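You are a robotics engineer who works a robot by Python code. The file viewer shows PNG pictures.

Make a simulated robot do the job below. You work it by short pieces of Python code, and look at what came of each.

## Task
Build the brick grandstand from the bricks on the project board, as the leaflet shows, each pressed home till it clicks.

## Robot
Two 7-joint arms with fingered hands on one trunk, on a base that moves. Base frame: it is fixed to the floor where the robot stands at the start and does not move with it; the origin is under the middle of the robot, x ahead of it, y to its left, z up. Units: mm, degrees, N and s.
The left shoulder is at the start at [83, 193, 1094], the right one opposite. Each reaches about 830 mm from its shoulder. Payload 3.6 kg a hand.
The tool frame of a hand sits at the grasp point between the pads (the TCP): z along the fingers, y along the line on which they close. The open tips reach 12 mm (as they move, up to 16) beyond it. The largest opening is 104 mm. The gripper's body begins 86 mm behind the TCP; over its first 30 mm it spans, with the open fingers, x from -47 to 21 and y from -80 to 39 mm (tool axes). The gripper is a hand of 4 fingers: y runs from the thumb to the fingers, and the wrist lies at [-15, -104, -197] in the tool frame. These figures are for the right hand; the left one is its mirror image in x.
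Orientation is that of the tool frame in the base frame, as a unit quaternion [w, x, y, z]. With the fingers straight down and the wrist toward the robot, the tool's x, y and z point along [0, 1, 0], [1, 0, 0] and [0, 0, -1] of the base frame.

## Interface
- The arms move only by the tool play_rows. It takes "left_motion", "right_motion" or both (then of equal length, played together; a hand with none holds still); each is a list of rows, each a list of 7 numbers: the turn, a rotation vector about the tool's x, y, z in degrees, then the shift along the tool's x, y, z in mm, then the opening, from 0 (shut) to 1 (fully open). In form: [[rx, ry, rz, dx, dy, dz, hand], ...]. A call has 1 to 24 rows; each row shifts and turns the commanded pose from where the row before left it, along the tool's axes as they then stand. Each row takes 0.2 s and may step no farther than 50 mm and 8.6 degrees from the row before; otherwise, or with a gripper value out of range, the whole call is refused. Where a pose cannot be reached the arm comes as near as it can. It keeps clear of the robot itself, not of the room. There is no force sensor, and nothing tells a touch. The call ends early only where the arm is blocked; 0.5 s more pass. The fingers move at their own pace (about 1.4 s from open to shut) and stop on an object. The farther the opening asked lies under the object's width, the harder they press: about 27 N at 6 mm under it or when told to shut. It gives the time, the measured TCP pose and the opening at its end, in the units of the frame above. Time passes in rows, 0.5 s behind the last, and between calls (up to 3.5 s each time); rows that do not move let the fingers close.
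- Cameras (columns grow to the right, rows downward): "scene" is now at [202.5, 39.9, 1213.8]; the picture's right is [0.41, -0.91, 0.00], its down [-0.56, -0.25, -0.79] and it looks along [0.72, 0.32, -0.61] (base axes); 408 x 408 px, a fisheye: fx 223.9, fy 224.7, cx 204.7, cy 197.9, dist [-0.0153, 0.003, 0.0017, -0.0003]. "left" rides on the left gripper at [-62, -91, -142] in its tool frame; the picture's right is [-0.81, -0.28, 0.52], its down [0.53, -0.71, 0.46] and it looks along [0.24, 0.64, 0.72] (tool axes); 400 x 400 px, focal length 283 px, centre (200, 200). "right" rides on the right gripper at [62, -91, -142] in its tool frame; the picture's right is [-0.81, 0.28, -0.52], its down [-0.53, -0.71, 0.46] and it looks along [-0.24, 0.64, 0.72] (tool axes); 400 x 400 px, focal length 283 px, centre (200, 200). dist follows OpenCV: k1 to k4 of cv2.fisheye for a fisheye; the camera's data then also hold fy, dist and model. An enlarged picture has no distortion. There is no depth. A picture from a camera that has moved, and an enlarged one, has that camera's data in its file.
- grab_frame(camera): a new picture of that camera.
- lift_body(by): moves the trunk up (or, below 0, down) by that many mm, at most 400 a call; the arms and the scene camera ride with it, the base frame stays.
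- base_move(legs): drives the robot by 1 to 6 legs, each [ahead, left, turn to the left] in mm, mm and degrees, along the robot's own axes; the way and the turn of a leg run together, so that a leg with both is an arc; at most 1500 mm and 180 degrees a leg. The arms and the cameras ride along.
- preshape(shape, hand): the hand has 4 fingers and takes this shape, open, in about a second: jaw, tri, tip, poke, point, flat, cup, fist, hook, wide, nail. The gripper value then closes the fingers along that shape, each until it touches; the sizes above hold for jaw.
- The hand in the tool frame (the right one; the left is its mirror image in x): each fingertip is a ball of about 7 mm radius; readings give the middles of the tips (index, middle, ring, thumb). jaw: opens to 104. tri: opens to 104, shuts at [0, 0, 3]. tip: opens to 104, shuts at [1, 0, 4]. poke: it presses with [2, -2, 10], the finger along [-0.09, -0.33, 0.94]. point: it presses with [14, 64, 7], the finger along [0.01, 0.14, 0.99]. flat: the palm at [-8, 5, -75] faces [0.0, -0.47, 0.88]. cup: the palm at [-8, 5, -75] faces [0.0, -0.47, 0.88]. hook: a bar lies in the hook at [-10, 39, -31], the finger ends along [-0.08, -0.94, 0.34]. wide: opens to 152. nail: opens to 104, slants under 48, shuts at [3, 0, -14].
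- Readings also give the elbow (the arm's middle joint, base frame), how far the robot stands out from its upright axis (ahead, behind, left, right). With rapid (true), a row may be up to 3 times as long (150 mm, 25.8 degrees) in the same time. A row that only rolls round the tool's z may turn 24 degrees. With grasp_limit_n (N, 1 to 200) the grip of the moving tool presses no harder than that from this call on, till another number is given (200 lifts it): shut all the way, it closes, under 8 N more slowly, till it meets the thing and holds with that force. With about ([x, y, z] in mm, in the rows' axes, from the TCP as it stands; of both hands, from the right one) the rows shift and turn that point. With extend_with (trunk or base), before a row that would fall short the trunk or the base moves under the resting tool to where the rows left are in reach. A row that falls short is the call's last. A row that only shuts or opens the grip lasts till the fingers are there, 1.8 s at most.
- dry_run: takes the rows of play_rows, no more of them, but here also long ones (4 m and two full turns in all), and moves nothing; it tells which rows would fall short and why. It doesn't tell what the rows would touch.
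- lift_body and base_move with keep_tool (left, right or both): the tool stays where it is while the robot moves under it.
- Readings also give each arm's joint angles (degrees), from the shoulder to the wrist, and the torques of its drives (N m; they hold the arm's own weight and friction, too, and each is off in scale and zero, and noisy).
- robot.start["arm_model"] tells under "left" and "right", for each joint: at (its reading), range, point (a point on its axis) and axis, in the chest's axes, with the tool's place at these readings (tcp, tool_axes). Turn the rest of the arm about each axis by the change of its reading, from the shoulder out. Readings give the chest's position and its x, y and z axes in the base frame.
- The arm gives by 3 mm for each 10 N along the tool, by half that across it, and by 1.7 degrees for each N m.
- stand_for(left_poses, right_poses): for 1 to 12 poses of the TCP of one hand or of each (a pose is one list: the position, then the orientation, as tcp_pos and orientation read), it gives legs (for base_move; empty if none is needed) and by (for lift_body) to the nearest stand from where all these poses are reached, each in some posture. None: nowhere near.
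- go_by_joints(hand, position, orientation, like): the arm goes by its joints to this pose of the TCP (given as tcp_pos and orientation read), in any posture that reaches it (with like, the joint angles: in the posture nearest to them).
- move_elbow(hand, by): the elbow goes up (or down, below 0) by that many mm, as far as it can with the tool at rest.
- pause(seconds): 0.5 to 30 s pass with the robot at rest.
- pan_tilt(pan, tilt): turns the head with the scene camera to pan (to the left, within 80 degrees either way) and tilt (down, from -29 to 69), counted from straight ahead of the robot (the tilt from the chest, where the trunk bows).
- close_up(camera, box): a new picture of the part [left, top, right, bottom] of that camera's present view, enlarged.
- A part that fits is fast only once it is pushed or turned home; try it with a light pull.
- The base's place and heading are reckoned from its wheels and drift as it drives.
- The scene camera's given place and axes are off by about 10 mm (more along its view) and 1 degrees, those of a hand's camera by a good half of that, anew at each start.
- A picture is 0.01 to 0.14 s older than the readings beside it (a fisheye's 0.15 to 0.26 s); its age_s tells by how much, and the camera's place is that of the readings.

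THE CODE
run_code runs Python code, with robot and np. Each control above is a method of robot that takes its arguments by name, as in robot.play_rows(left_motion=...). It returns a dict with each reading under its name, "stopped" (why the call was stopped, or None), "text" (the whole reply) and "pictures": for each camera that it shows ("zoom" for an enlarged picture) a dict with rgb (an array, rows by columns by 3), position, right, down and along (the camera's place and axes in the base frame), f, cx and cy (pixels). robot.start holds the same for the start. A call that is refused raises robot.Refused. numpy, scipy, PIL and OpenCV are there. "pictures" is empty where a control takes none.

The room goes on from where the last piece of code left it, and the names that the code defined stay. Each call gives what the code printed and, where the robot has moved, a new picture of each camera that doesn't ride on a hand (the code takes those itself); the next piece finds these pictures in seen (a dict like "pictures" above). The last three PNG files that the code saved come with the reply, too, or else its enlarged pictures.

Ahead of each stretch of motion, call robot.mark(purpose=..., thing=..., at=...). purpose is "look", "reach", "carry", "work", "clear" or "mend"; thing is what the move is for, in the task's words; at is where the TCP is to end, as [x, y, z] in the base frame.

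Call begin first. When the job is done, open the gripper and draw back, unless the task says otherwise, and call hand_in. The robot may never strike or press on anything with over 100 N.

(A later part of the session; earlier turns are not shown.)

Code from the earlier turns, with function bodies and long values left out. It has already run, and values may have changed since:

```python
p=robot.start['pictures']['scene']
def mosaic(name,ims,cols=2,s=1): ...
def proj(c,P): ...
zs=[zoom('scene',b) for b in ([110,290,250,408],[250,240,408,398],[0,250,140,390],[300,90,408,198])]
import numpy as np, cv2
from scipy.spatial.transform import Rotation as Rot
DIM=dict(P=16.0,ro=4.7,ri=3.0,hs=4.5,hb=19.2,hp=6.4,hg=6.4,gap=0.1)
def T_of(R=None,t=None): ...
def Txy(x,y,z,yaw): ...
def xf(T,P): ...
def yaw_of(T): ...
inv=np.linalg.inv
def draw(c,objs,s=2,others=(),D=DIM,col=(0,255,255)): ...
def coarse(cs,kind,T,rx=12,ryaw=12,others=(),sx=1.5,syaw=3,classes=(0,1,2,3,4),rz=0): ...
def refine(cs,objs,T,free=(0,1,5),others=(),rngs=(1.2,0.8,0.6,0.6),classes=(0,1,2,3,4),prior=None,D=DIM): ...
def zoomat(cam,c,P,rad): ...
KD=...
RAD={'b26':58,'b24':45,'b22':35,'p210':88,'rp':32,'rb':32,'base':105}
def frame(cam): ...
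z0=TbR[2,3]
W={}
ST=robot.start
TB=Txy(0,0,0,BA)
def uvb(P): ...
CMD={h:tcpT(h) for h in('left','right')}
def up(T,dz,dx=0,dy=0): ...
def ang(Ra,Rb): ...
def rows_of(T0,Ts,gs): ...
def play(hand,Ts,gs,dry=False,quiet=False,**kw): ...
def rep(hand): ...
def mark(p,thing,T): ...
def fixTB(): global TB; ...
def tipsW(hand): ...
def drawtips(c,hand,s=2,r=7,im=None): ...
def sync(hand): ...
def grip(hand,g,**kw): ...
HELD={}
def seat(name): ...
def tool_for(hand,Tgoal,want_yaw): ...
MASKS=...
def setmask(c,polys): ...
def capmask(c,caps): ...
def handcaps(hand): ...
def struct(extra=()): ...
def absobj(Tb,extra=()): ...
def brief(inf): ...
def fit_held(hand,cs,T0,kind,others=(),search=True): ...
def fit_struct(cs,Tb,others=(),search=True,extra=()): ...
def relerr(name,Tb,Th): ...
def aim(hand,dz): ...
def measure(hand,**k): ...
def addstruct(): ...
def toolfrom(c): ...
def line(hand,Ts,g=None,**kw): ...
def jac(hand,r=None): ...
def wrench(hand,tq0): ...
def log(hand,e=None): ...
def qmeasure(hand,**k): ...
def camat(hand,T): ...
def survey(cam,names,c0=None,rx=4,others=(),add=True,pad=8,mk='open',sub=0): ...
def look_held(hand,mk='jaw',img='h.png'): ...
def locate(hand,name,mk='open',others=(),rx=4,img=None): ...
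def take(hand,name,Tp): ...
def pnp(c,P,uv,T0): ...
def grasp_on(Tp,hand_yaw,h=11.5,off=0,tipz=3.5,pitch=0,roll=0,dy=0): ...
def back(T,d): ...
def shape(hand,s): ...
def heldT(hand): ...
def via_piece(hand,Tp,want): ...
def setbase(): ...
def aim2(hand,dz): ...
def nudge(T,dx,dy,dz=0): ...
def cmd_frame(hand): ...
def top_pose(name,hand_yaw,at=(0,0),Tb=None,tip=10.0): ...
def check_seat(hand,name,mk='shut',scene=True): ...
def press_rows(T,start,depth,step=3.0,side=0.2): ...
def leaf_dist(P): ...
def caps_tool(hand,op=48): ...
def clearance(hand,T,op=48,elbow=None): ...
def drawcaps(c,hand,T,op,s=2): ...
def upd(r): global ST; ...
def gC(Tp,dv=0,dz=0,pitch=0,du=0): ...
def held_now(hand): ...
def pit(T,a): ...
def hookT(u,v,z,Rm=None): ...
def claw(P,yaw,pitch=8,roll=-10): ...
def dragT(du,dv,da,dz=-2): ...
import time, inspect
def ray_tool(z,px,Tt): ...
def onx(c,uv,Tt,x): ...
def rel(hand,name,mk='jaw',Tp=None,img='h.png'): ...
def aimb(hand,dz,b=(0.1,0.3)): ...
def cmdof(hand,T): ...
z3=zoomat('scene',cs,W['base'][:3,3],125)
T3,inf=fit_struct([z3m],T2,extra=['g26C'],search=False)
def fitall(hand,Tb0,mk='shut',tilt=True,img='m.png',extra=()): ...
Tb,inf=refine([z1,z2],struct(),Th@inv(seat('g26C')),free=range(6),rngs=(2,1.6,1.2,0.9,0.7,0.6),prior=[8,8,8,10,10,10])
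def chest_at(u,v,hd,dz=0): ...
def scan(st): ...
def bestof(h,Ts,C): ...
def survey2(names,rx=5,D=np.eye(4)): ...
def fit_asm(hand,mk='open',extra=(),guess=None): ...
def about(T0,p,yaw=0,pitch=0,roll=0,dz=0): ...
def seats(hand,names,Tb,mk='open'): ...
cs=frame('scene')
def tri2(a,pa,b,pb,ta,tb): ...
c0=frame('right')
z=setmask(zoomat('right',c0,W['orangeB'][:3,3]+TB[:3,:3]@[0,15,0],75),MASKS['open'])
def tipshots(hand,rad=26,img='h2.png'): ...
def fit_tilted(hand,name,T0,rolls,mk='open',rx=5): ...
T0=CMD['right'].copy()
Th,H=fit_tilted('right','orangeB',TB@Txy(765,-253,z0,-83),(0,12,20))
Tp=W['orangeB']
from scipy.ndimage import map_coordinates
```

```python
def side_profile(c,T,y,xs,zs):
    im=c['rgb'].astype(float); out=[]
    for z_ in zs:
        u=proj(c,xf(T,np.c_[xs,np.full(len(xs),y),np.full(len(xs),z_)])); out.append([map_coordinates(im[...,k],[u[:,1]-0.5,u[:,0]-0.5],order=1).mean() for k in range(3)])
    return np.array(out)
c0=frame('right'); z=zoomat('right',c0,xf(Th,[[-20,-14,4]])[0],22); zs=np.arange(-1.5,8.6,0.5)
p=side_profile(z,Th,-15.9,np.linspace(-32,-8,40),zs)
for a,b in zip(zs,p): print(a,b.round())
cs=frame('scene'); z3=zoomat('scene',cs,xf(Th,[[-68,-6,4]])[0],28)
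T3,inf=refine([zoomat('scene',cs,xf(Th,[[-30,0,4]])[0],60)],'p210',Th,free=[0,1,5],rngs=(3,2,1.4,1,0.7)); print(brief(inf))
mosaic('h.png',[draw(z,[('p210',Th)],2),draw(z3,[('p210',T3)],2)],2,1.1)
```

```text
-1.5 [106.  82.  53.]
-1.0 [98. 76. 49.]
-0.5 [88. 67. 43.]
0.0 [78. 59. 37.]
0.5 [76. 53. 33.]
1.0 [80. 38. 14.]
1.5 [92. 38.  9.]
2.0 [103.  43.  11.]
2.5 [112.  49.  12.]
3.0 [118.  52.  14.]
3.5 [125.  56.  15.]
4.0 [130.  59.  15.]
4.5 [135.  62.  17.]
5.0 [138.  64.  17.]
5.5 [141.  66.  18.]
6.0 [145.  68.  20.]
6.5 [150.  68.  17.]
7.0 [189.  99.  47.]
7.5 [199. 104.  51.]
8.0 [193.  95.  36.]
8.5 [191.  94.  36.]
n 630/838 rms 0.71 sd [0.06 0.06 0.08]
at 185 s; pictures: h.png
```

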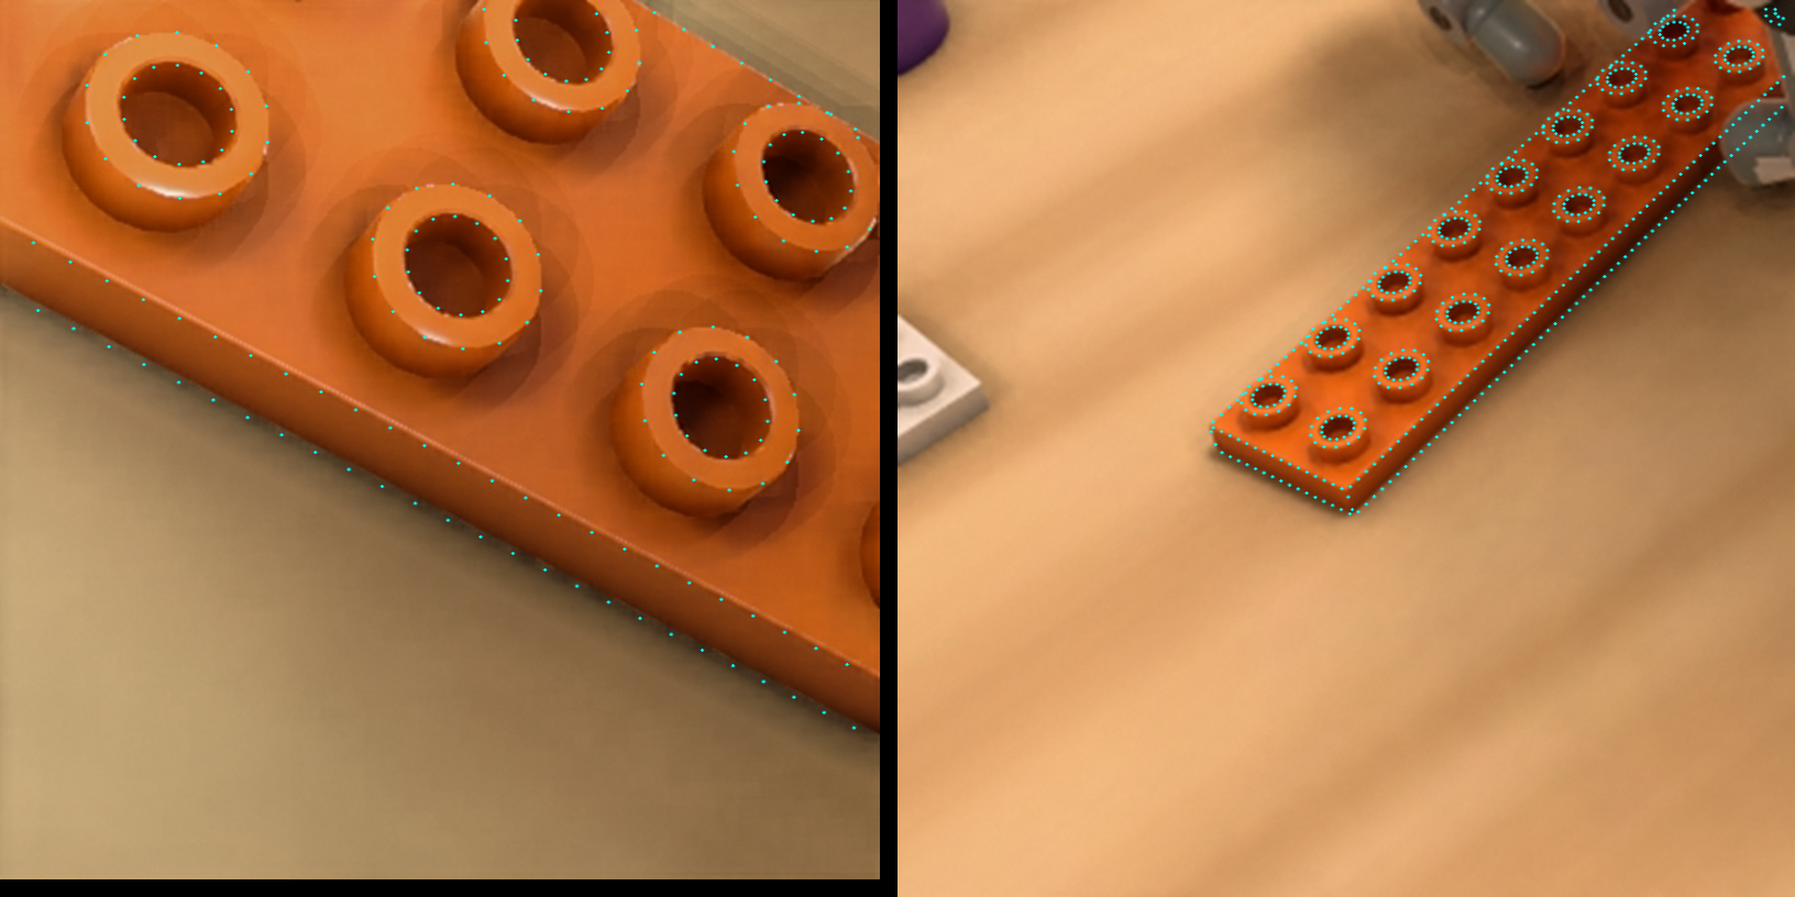

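```python
G=grasp_on(Tp,0,h=7.3,off=-1.6+1.0,tipz=-14.8,pitch=-0.5,dy=1.0)
T0=CMD['right'].copy(); mark('mend','orange 2x10 plate',G)
Gu=up(G,3)
play('right',[T_of(G[:3,:3],(T0[:3,3]+Gu[:3,3])/2+[0,0,1]),Gu,G],[0.45,0.41,0.39])
grip('right',0.0,grasp_limit_n=2); rep('right')
Th,H=rel('right','orangeB',Tp=Tp,mk='open'); tipshots('right')
```

```text
right t 186.1 uv [ 765.55 -249.43  851.1 ] meas-cmd(tool) [ 1.32 -0.17 -0.45  0.05  0.14 -0.  ] w 41.8 q [106.7, 74.2, -99.6, 96.0, 65.6, -35.9, 30.5] elb [ 410. -381. 1146.] chest z 1183.7
grip 28.5 [[3.0, 20.0, -13.7], [-9.0, -4.3, -46.8], [-24.4, -6.6, -55.0], [1.4, -23.4, -15.1]] None
right t 187.0 uv [ 765.8  -249.62  851.4 ] meas-cmd(tool) [ 1.1   0.05 -0.75  0.05  0.14 -0.  ] w 28.5 q [106.7, 74.2, -99.5, 96.0, 65.7, -35.9, 30.5] elb [ 410. -381. 1146.] chest z 1183.7
orangeB n 368/447 rms 0.71 sd [0.11 0.25 0.25 0.45 0.19 0.15] uv [ 764.4 -250.3  860.4] tilt [  0.09   0.03 -80.52] 
 tips in piece [[-2.5, 22.4, 7.0], [9.4, -2.2, 39.9], [-1.1, -21.0, 8.1]] w 28.5 tips [[3.0, 20.0, -13.7], [-9.0, -4.3, -46.8], [1.4, -23.4, -15.1]] tq [6.46, 1.71, 4.09, 0.69, -0.09, 0.28, 0.15]
at 187 s; pictures: scene, h.png, h2.png
```

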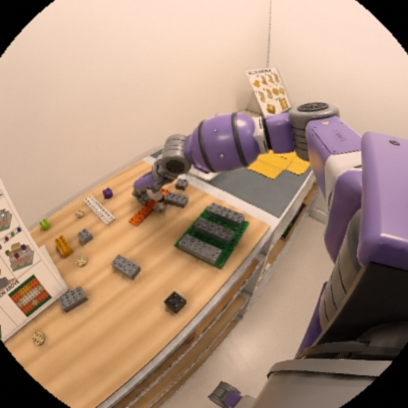

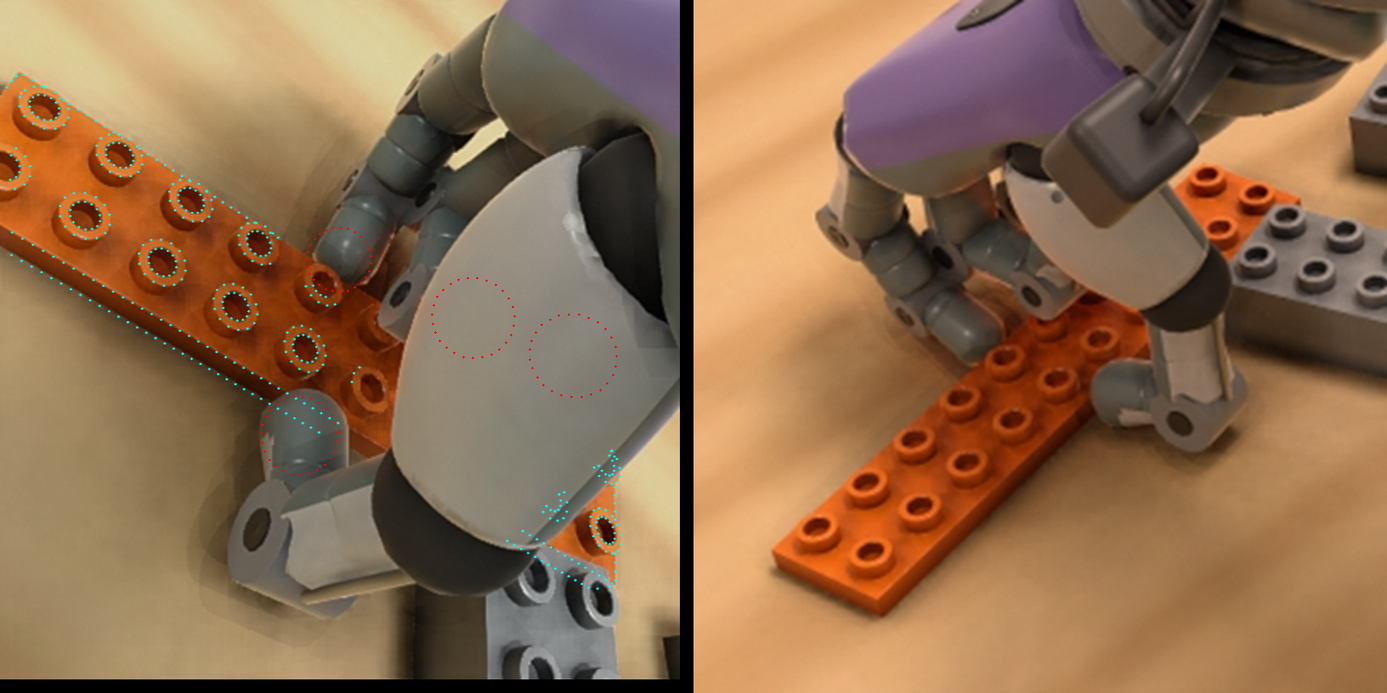

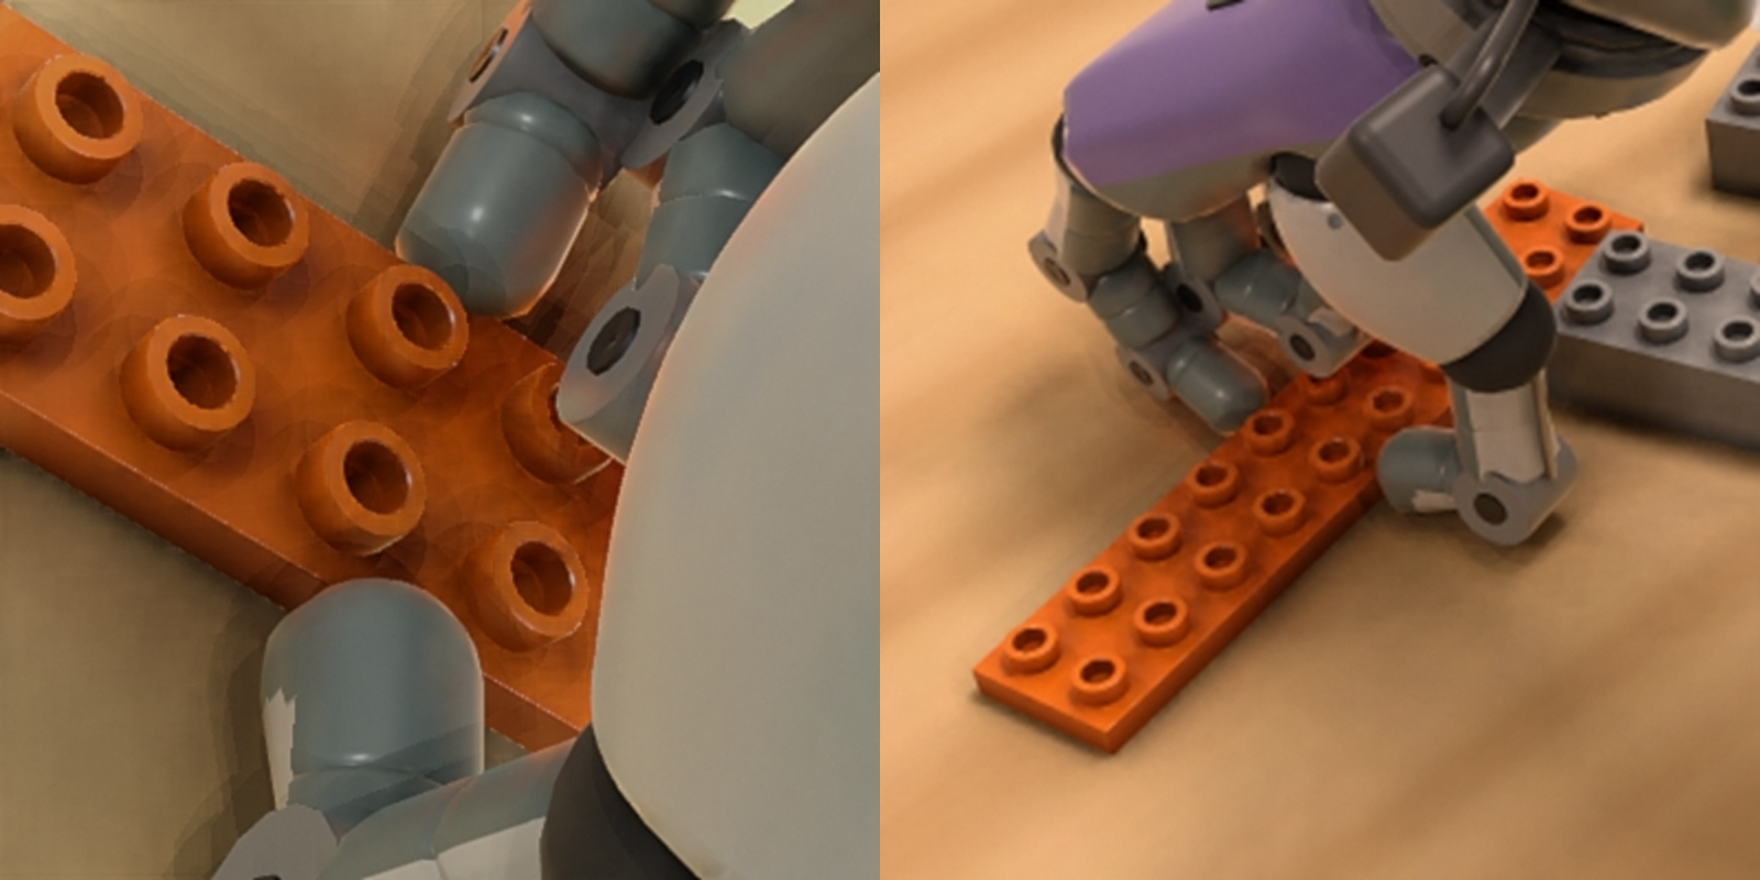

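```python
HELD['right']=('orangeB',H)
T0=CMD['right'].copy(); Tpl=tool_for('right',W['base']@seat('orangeB'),7); mark('carry','orange 2x10 plate',Tpl)
line('right',[up(T0,z) for z in (7,14)])
Th,H=fit_tilted('right','orangeB',up(Th,6),(0,),rx=4) if False else rel('right','orangeB',mk='open'); tipshots('right')
```

```text
right t 187.9 uv [ 764.4  -251.26  864.5 ] meas-cmd(tool) [-0.3  -1.6   0.14  0.4   0.06 -0.  ] w 22.9 q [107.7, 75.0, -98.7, 96.9, 67.0, -37.7, 29.2] elb [ 409. -384. 1152.] chest z 1183.7
orangeB n 100/428 rms 1.11 sd [0.39 0.92 1.   2.83 0.69 0.54] uv [ 764.3 -249.3  870.3] tilt [ -4.43   5.05 -82.03] 
 tips in piece [[0.6, 18.5, 9.3], [12.5, -6.8, 42.9], [2.1, -20.7, 6.6]] w 22.9 tips [[2.5, 17.5, -13.7], [-9.5, -4.1, -49.7], [1.8, -21.7, -15.3]] tq [7.72, 1.34, 5.61, 0.14, -0.26, 0.61, 0.16]
at 189 s; pictures: scene, h.png, h2.png
```

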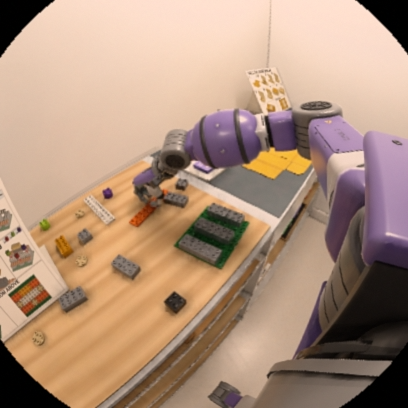

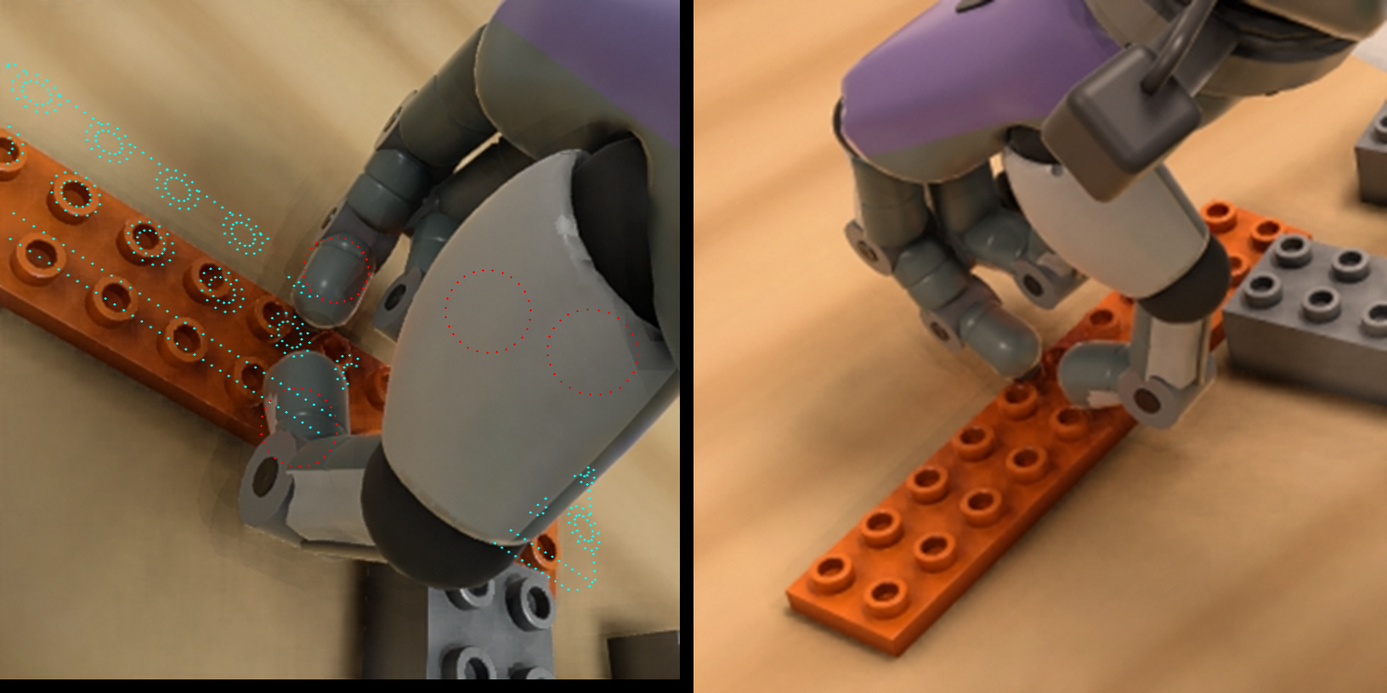

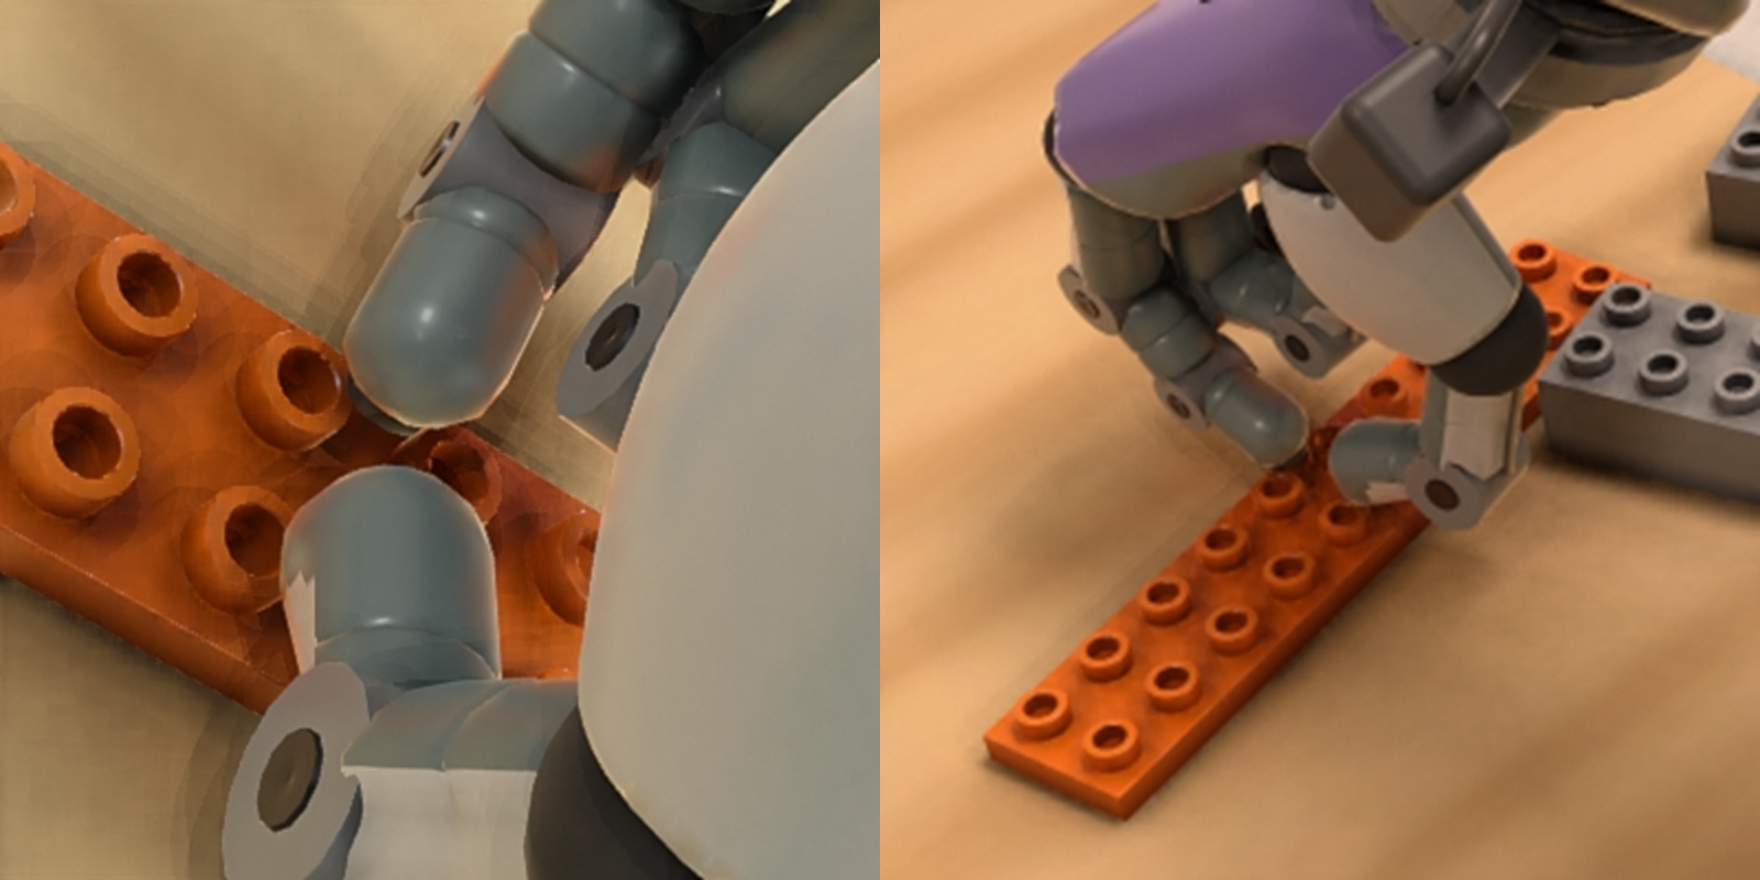

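```python
HELD.pop('right',None)
mark('mend','orange 2x10 plate',CMD['right'])
grip('right',0.39,grasp_limit_n=200)
Th,H=fit_tilted('right','orangeB',W['orangeB']@Txy(0,0,0,2),(0,))
W['orangeB']=Txy(*Th[:3,3],yaw_of(Th)); Tp=W['orangeB']
```

```text
grip 40.5 [[1.3, 27.3, -13.6], [-9.3, -2.5, -46.9], [-24.6, -6.9, -56.4], [1.1, -27.8, -14.3]] None
0.54 n 451/519 rms 0.72 sd [0.1  0.22 0.25 0.4  0.24 0.17] [[ 761.52 -250.78  858.48]] roll/pitch [-0.1  0. ] tips in piece [[1.5, 32.2, 19.2], [11.8, 2.0, 52.2], [27.0, -2.6, 61.7], [1.1, -22.9, 19.4]]
at 190 s; pictures: scene, h.png
```

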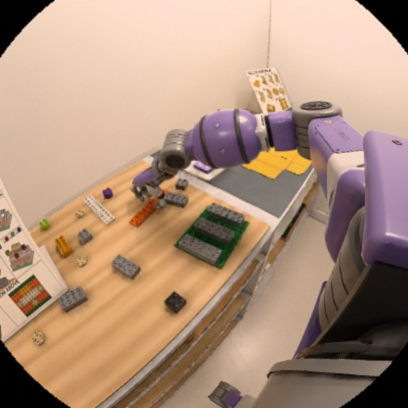

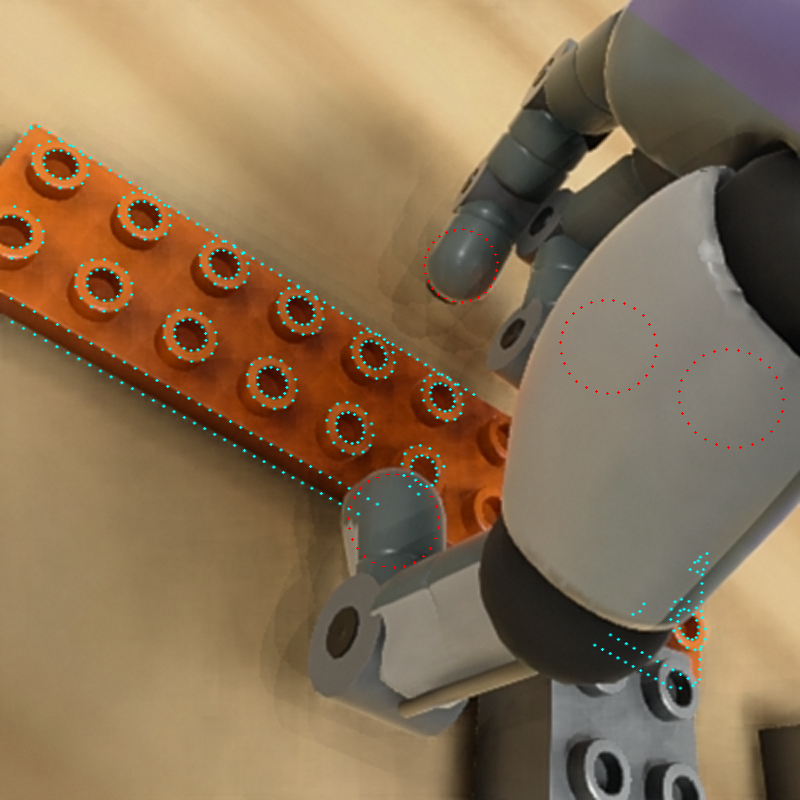

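```python
def rel_goal(hand,G):
    "command for the true pose G, from the present offset between command and camera-borne pose"
    Tt=toolfrom(frame(hand)); T=G.copy(); T[:3,3]+=CMD[hand][:3,3]-Tt[:3,3]; return T
G=grasp_on(Tp,0,h=12.0,off=-1.8,tipz=-14.4,pitch=-2.8,dy=2.8)
Gc=rel_goal('right',G)
line('right',[up(Gc,3),Gc])
grip('right',0.0,grasp_limit_n=2); rep('right')
Th,H=rel('right','orangeB',Tp=Tp,mk='open'); tipshots('right')
```

```text
right t 190.3 uv [ 763.24 -249.07  856.3 ] meas-cmd(tool) [ 1.34 -0.9   0.59  0.34  0.13 -0.08] w 40.9 q [105.9, 75.8, -98.8, 97.9, 63.4, -34.1, 31.8] elb [ 403. -386. 1149.] chest z 1183.7
grip 20.7 [[2.8, 13.8, -13.8], [-8.0, -3.1, -51.1], [-24.6, -6.2, -59.0], [1.8, -19.2, -15.3]] None
right t 191.8 uv [ 764.22 -249.93  858.8 ] meas-cmd(tool) [ 0.33  0.04 -1.86  0.19  0.09 -0.08] w 20.7 q [106.0, 75.8, -98.8, 97.9, 63.4, -34.2, 31.8] elb [ 403. -386. 1149.] chest z 1183.7
orangeB n 364/433 rms 0.67 sd [0.13 0.27 0.28 0.44 0.25 0.19] uv [ 764.3 -247.7  859.2] tilt [ -0.07   0.08 -77.17] 
 tips in piece [[0.7, 13.4, 13.2], [10.4, -5.8, 49.7], [-0.1, -19.6, 13.2]] w 20.7 tips [[2.8, 13.8, -13.8], [-8.0, -3.1, -51.1], [1.8, -19.2, -15.3]] tq [6.98, 1.64, 5.12, 0.83, -0.25, 0.47, 0.2]
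at 192 s; pictures: scene, h.png, h2.png
```

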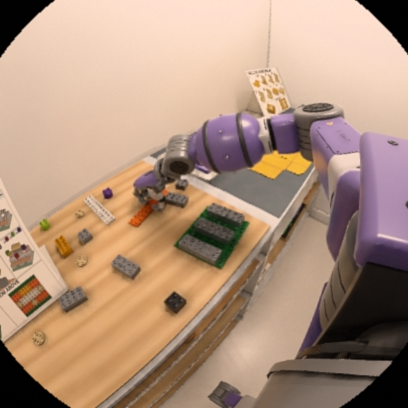

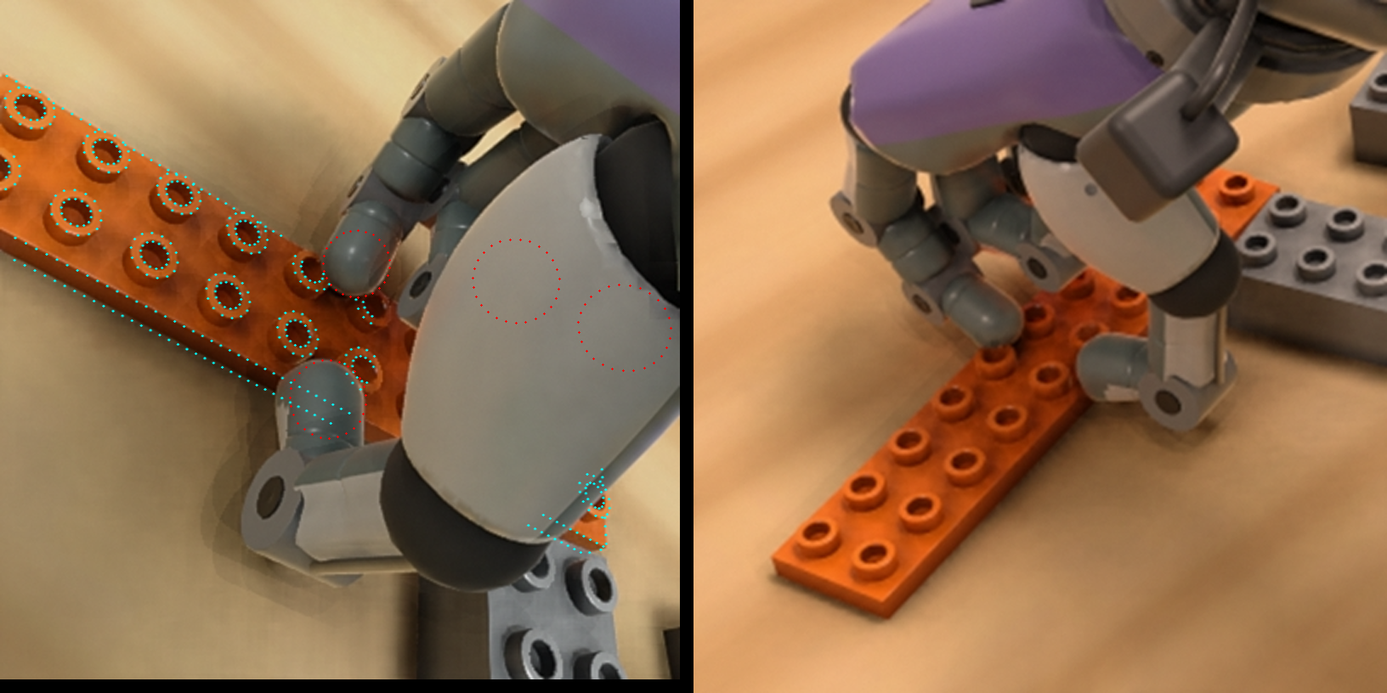

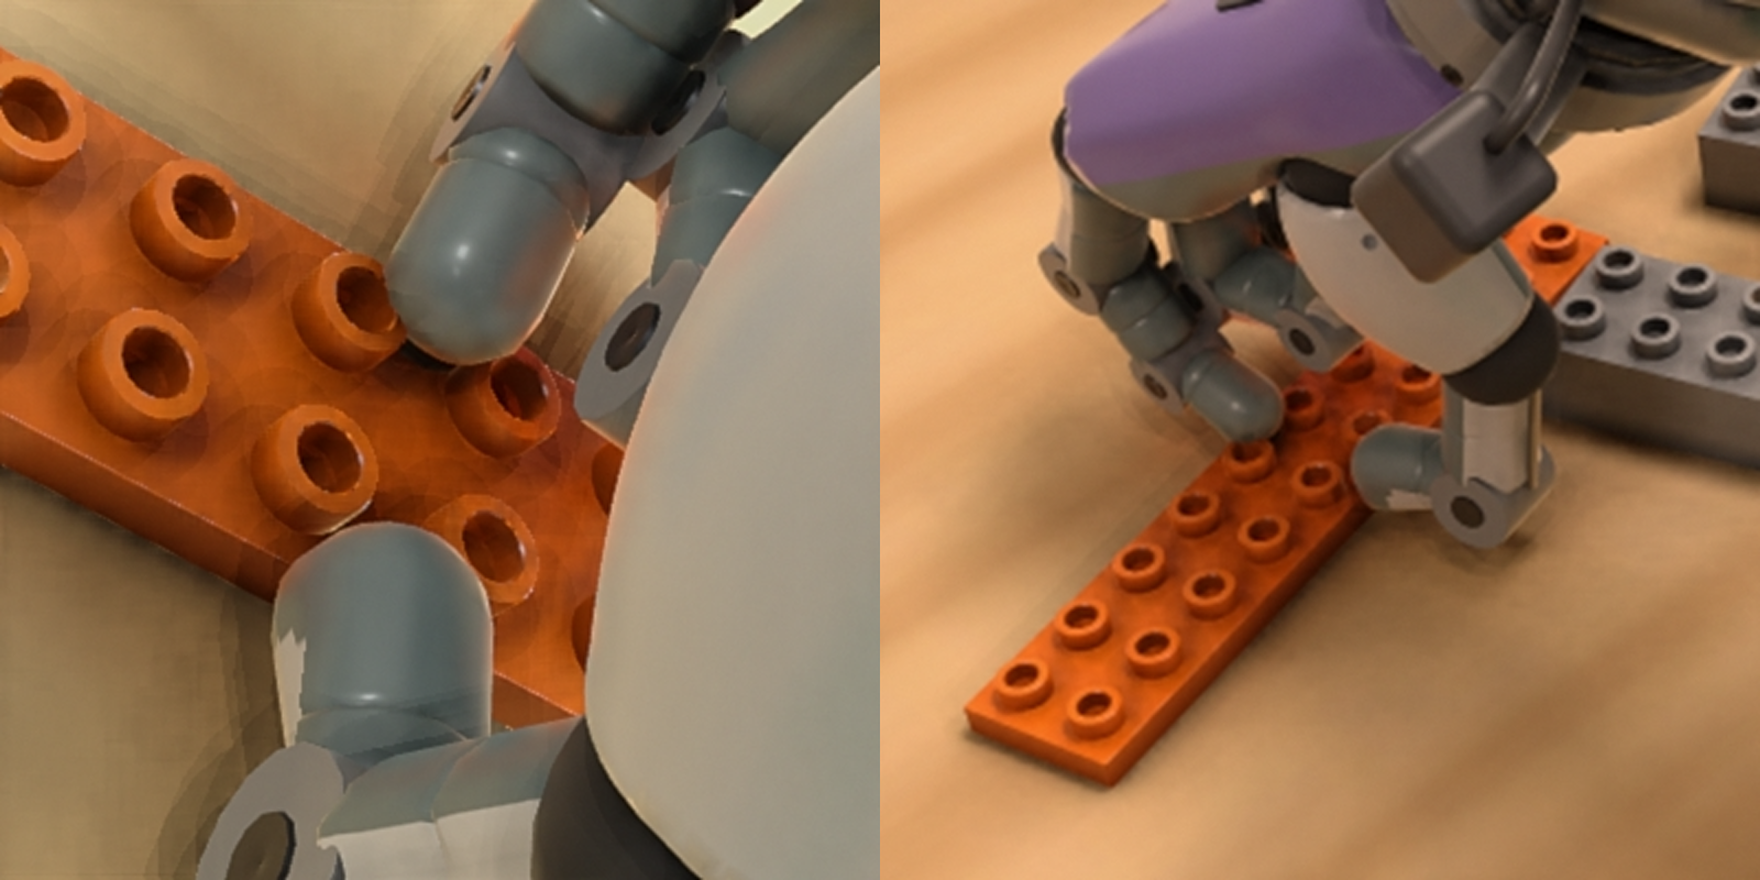

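```python
T0=CMD['right'].copy()
line('right',[up(T0,z) for z in (5,10)])
c0=frame('right')
Th,H=fit_tilted('right','orangeB',up(Th,2),(0,10,-10,20),rx=4); tipshots('right'); print(ST['right_fingertips'])
```

```text
right t 192.7 uv [ 764.69 -249.46  867.2 ] meas-cmd(tool) [ 0.72  0.51 -0.24  0.24  0.19  0.08] w 0.6 q [106.8, 76.3, -98.1, 98.7, 64.5, -35.6, 30.9] elb [ 401. -389. 1151.] chest z 1183.7
0.47 n 378/473 rms 0.71 sd [0.15 0.3  0.35 0.45 0.34 0.22] [[ 766.02 -246.35  859.07]] roll/pitch [ 0.1 -0.1] tips in piece [[0.2, 2.4, 21.5], [10.8, -9.5, 56.3], [26.8, -13.8, 63.9], [-1.5, -13.2, 24.1]]
[[3.5, 4.5, -12.5], [-8.3, -4.7, -47.8], [-24.7, -7.0, -55.5], [3.6, -11.1, -15.8]]
at 193 s; pictures: scene, h.png, h2.png
```

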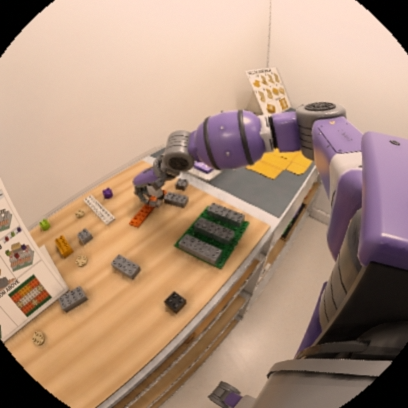

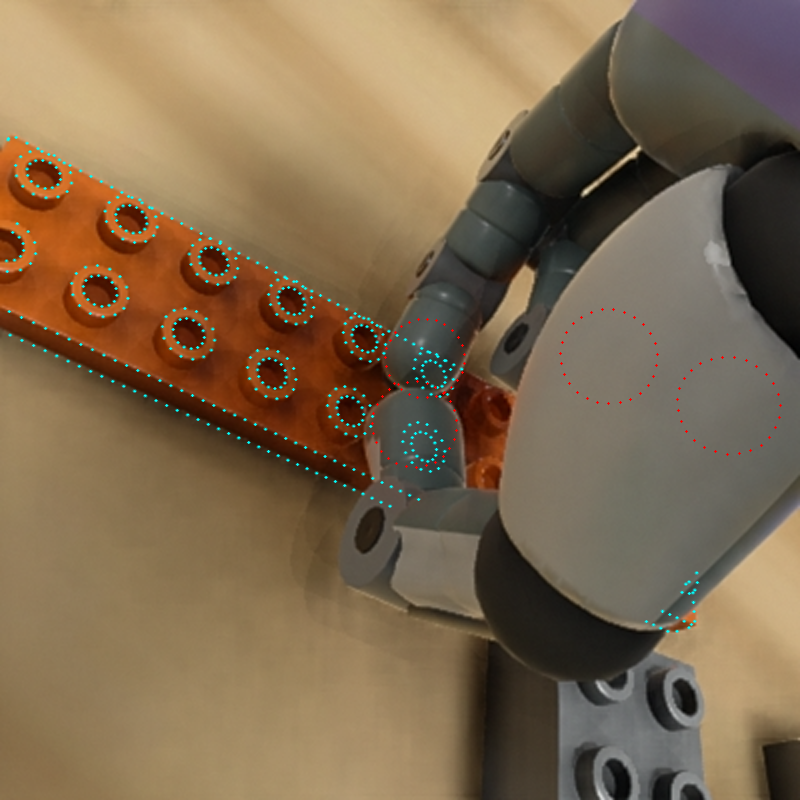

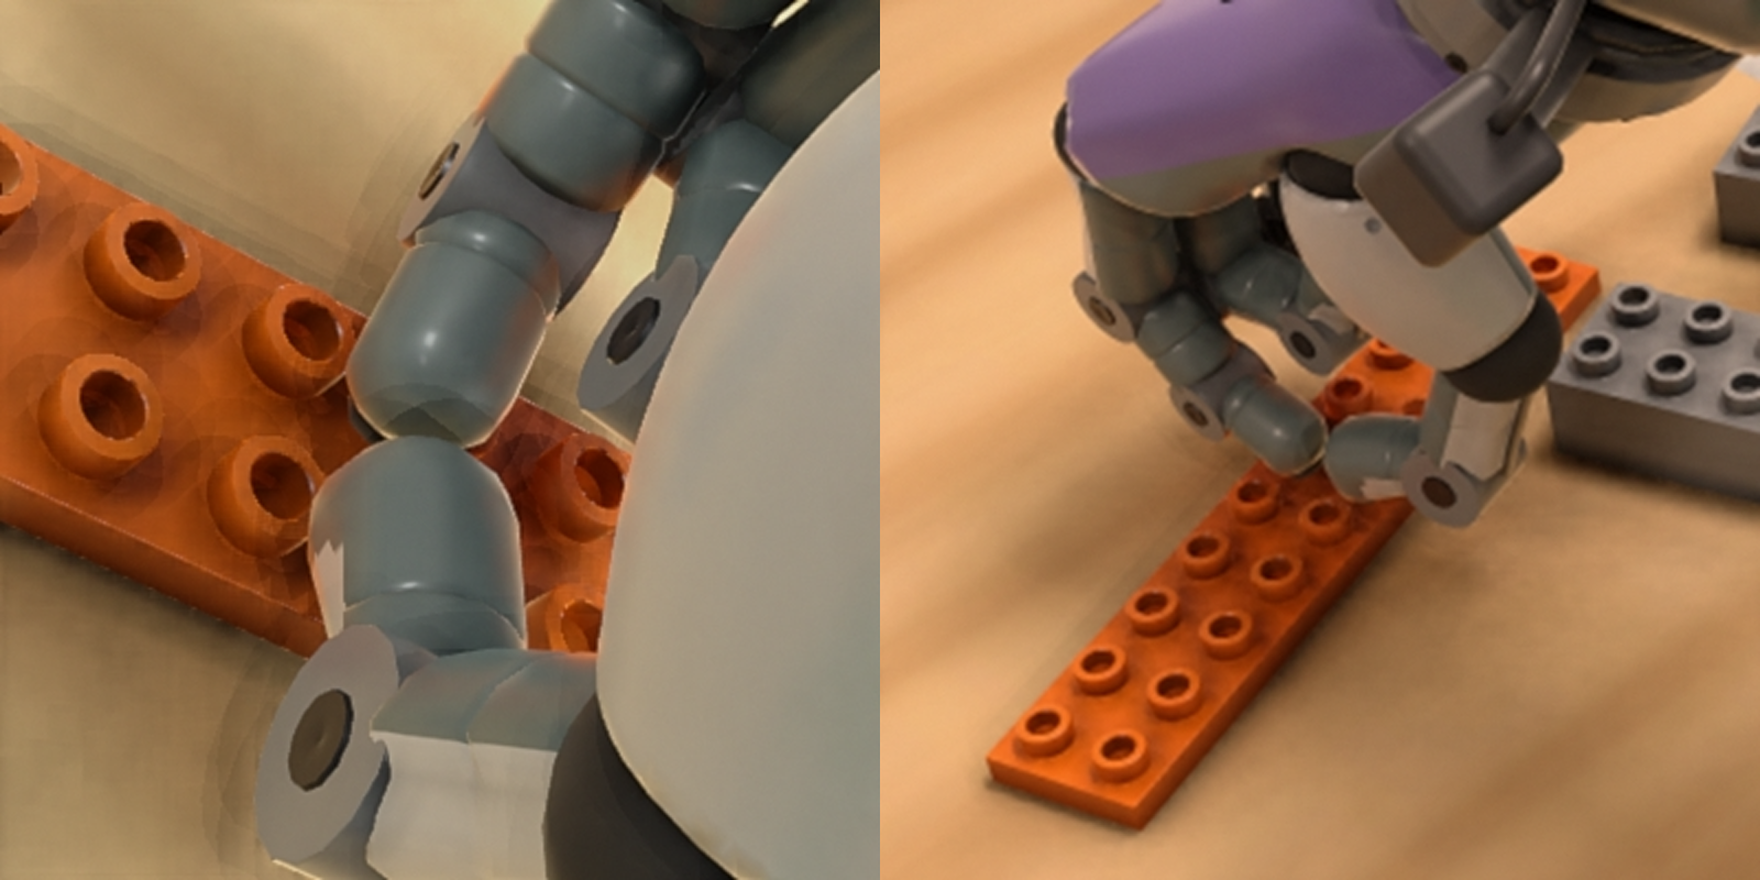

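```python
grip('right',0.39,grasp_limit_n=200)
Th,H=fit_tilted('right','orangeB',Txy(*Th[:3,3],yaw_of(Th)),(0,),rx=3)
W['orangeB']=Txy(*Th[:3,3],yaw_of(Th)); Tp=W['orangeB']; print(yaw_of(inv(TB)@Tp))
G=grasp_on(Tp,0,h=7.6,off=-2.0,tipz=-14.4,pitch=-1.0,dy=1.7)
Gc=rel_goal('right',G)
line('right',[up(Gc,7),up(Gc,2),Gc])
grip('right',0.0,grasp_limit_n=1); rep('right')
Th,H=rel('right','orangeB',Tp=Tp,mk='open')
```

```text
grip 40.3 [[1.3, 27.8, -14.8], [-8.1, -3.1, -47.2], [-24.7, -7.0, -55.5], [3.3, -28.0, -15.0]] None
0.59 n 430/474 rms 0.66 sd [0.14 0.25 0.29 0.39 0.31 0.22] [[ 765.83 -246.41  859.51]] roll/pitch [0. 0.] tips in piece [[5.1, 25.3, 24.3], [11.1, -7.8, 55.3], [27.2, -13.7, 63.4], [-2.7, -29.9, 22.1]]
-74.33897514639658
right t 194.5 uv [ 766.69 -248.54  851.9 ] meas-cmd(tool) [-0.51 -0.99 -0.09 -0.02  0.28  0.18] w 40.7 q [105.9, 74.1, -98.8, 93.8, 74.4, -33.2, 17.2] elb [ 413. -381. 1147.] chest z 1183.7
grip 26.5 [[2.4, 19.8, -13.8], [-7.5, -3.9, -48.1], [-24.3, -7.3, -55.8], [1.6, -23.5, -15.3]] None
right t 195.8 uv [ 767.64 -248.23  854.8 ] meas-cmd(tool) [-0.47  0.06 -2.97  0.14  0.33  0.18] w 26.5 q [106.1, 74.2, -98.7, 93.9, 74.5, -33.3, 17.2] elb [ 411. -382. 1146.] chest z 1183.7
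orangeB n 380/436 rms 0.67 sd [0.12 0.26 0.27 0.44 0.2  0.16] uv [ 763.6 -245.3  859.5] tilt [  0.07  -0.16 -74.28] 
 tips in piece [[0.6, 22.7, 9.3], [10.5, -1.7, 43.1], [1.2, -20.6, 10.0]] w 26.5 tips [[2.4, 19.8, -13.8], [-7.5, -3.9, -48.1], [1.6, -23.5, -15.3]] tq [6.34, 0.99, 4.16, 0.92, -0.03, 0.36, 0.15]
at 196 s; pictures: scene, h.png
```

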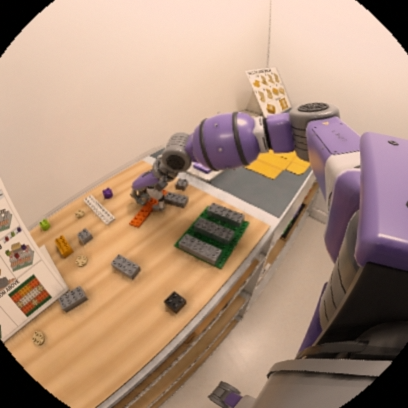

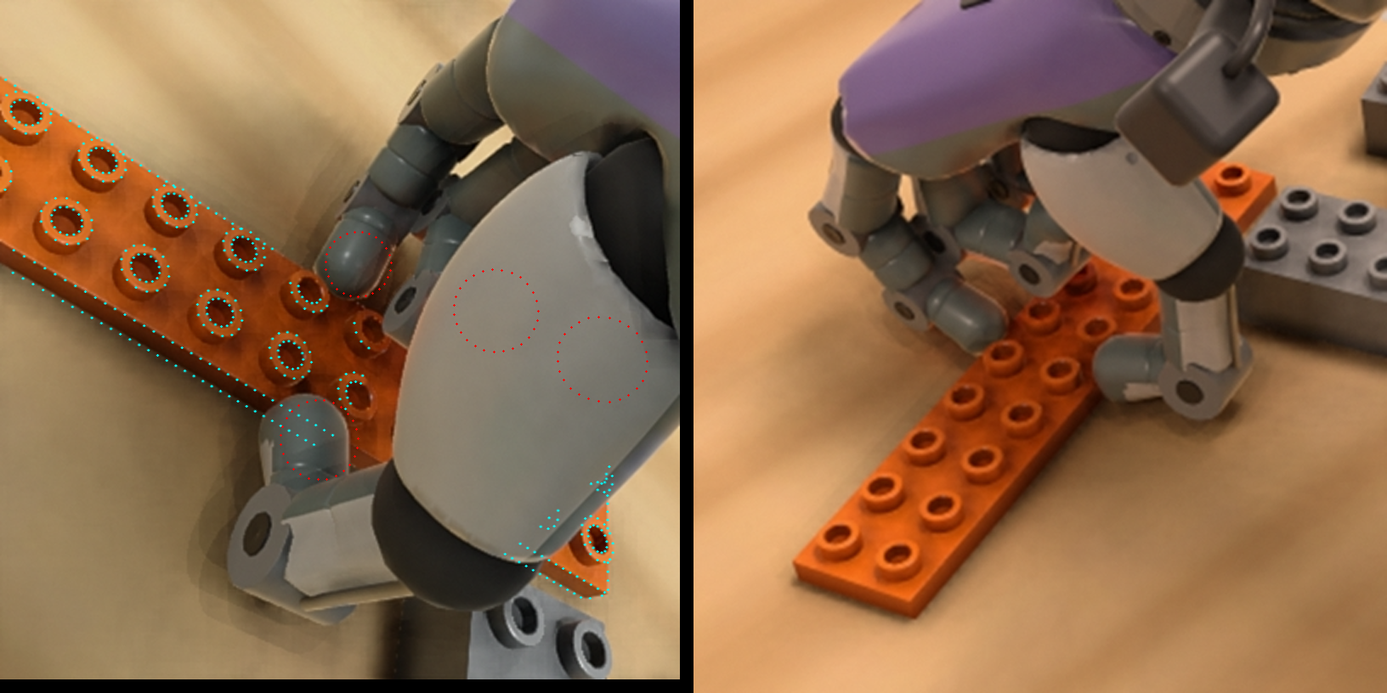

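```python
T0=CMD['right'].copy()
rows=rows_of(T0,[up(T0,10)],[0.0]); ser=[]
r=robot.play_rows(right_motion=rows); t0=time.time()
for i in range(5):
    p=robot.grab_frame(camera='right'); ser.append((time.time()-t0,p))
upd(r); CMD['right']=up(T0,10); print(r['time'],r['right_fingertips'],r['right_grip_width'])
print([(round(t,2),p.get('time'),p.get('right_grip_width')) for t,p in ser])
ims=[cv2.resize(p['pictures']['right']['rgb'][100:330,60:290],(360,360),interpolation=cv2.INTER_CUBIC) for t,p in ser]
mosaic('h.png',ims,5,1.0)
```

```text
196.5 [[1.9, 17.7, -13.4], [-8.4, -4.6, -48.8], [-25.5, -6.4, -56.7], [1.6, -23.1, -14.2]] 25.3
[(0.42, None, None), (0.69, None, None), (0.99, None, None), (1.21, None, None), (1.42, None, None)]
at 196 s; pictures: scene, h.png
```

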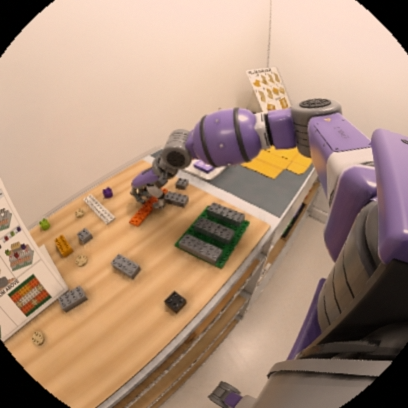

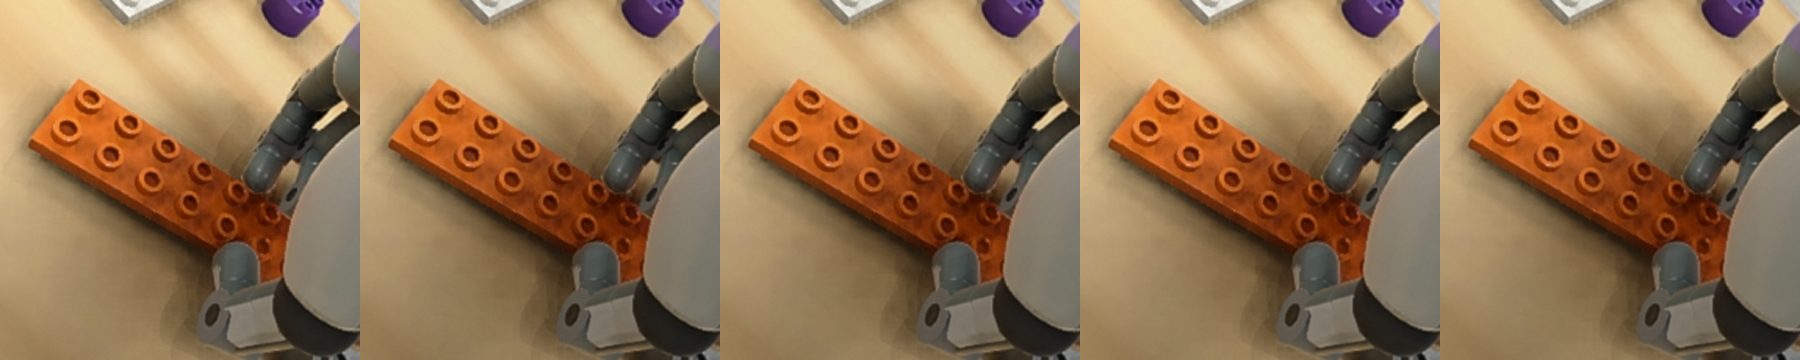

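```python
Th,H=rel('right','orangeB',Tp=up(Th,4),mk='open'); print(xf(Th,[[80,16,0],[80,-16,0],[-80,16,0],[-80,-16,0]])[:,2]-z0); tipshots('right')
```

```text
orangeB n 420/475 rms 0.71 sd [0.1  0.23 0.24 0.43 0.19 0.15] uv [ 762.  -247.2  864.8] tilt [  1.13  -1.1  -75.04] 
 tips in piece [[0.3, 20.9, 10.5], [10.9, -1.1, 46.0], [0.9, -19.9, 11.6]] w 25.3 tips [[1.9, 17.7, -13.4], [-8.4, -4.6, -48.8], [1.6, -23.1, -14.2]] tq [7.95, 0.81, 5.76, 0.15, -0.07, 0.62, 0.16]
[6.73 5.91 6.25 5.43]
at 196 s; pictures: h.png, h2.png
```

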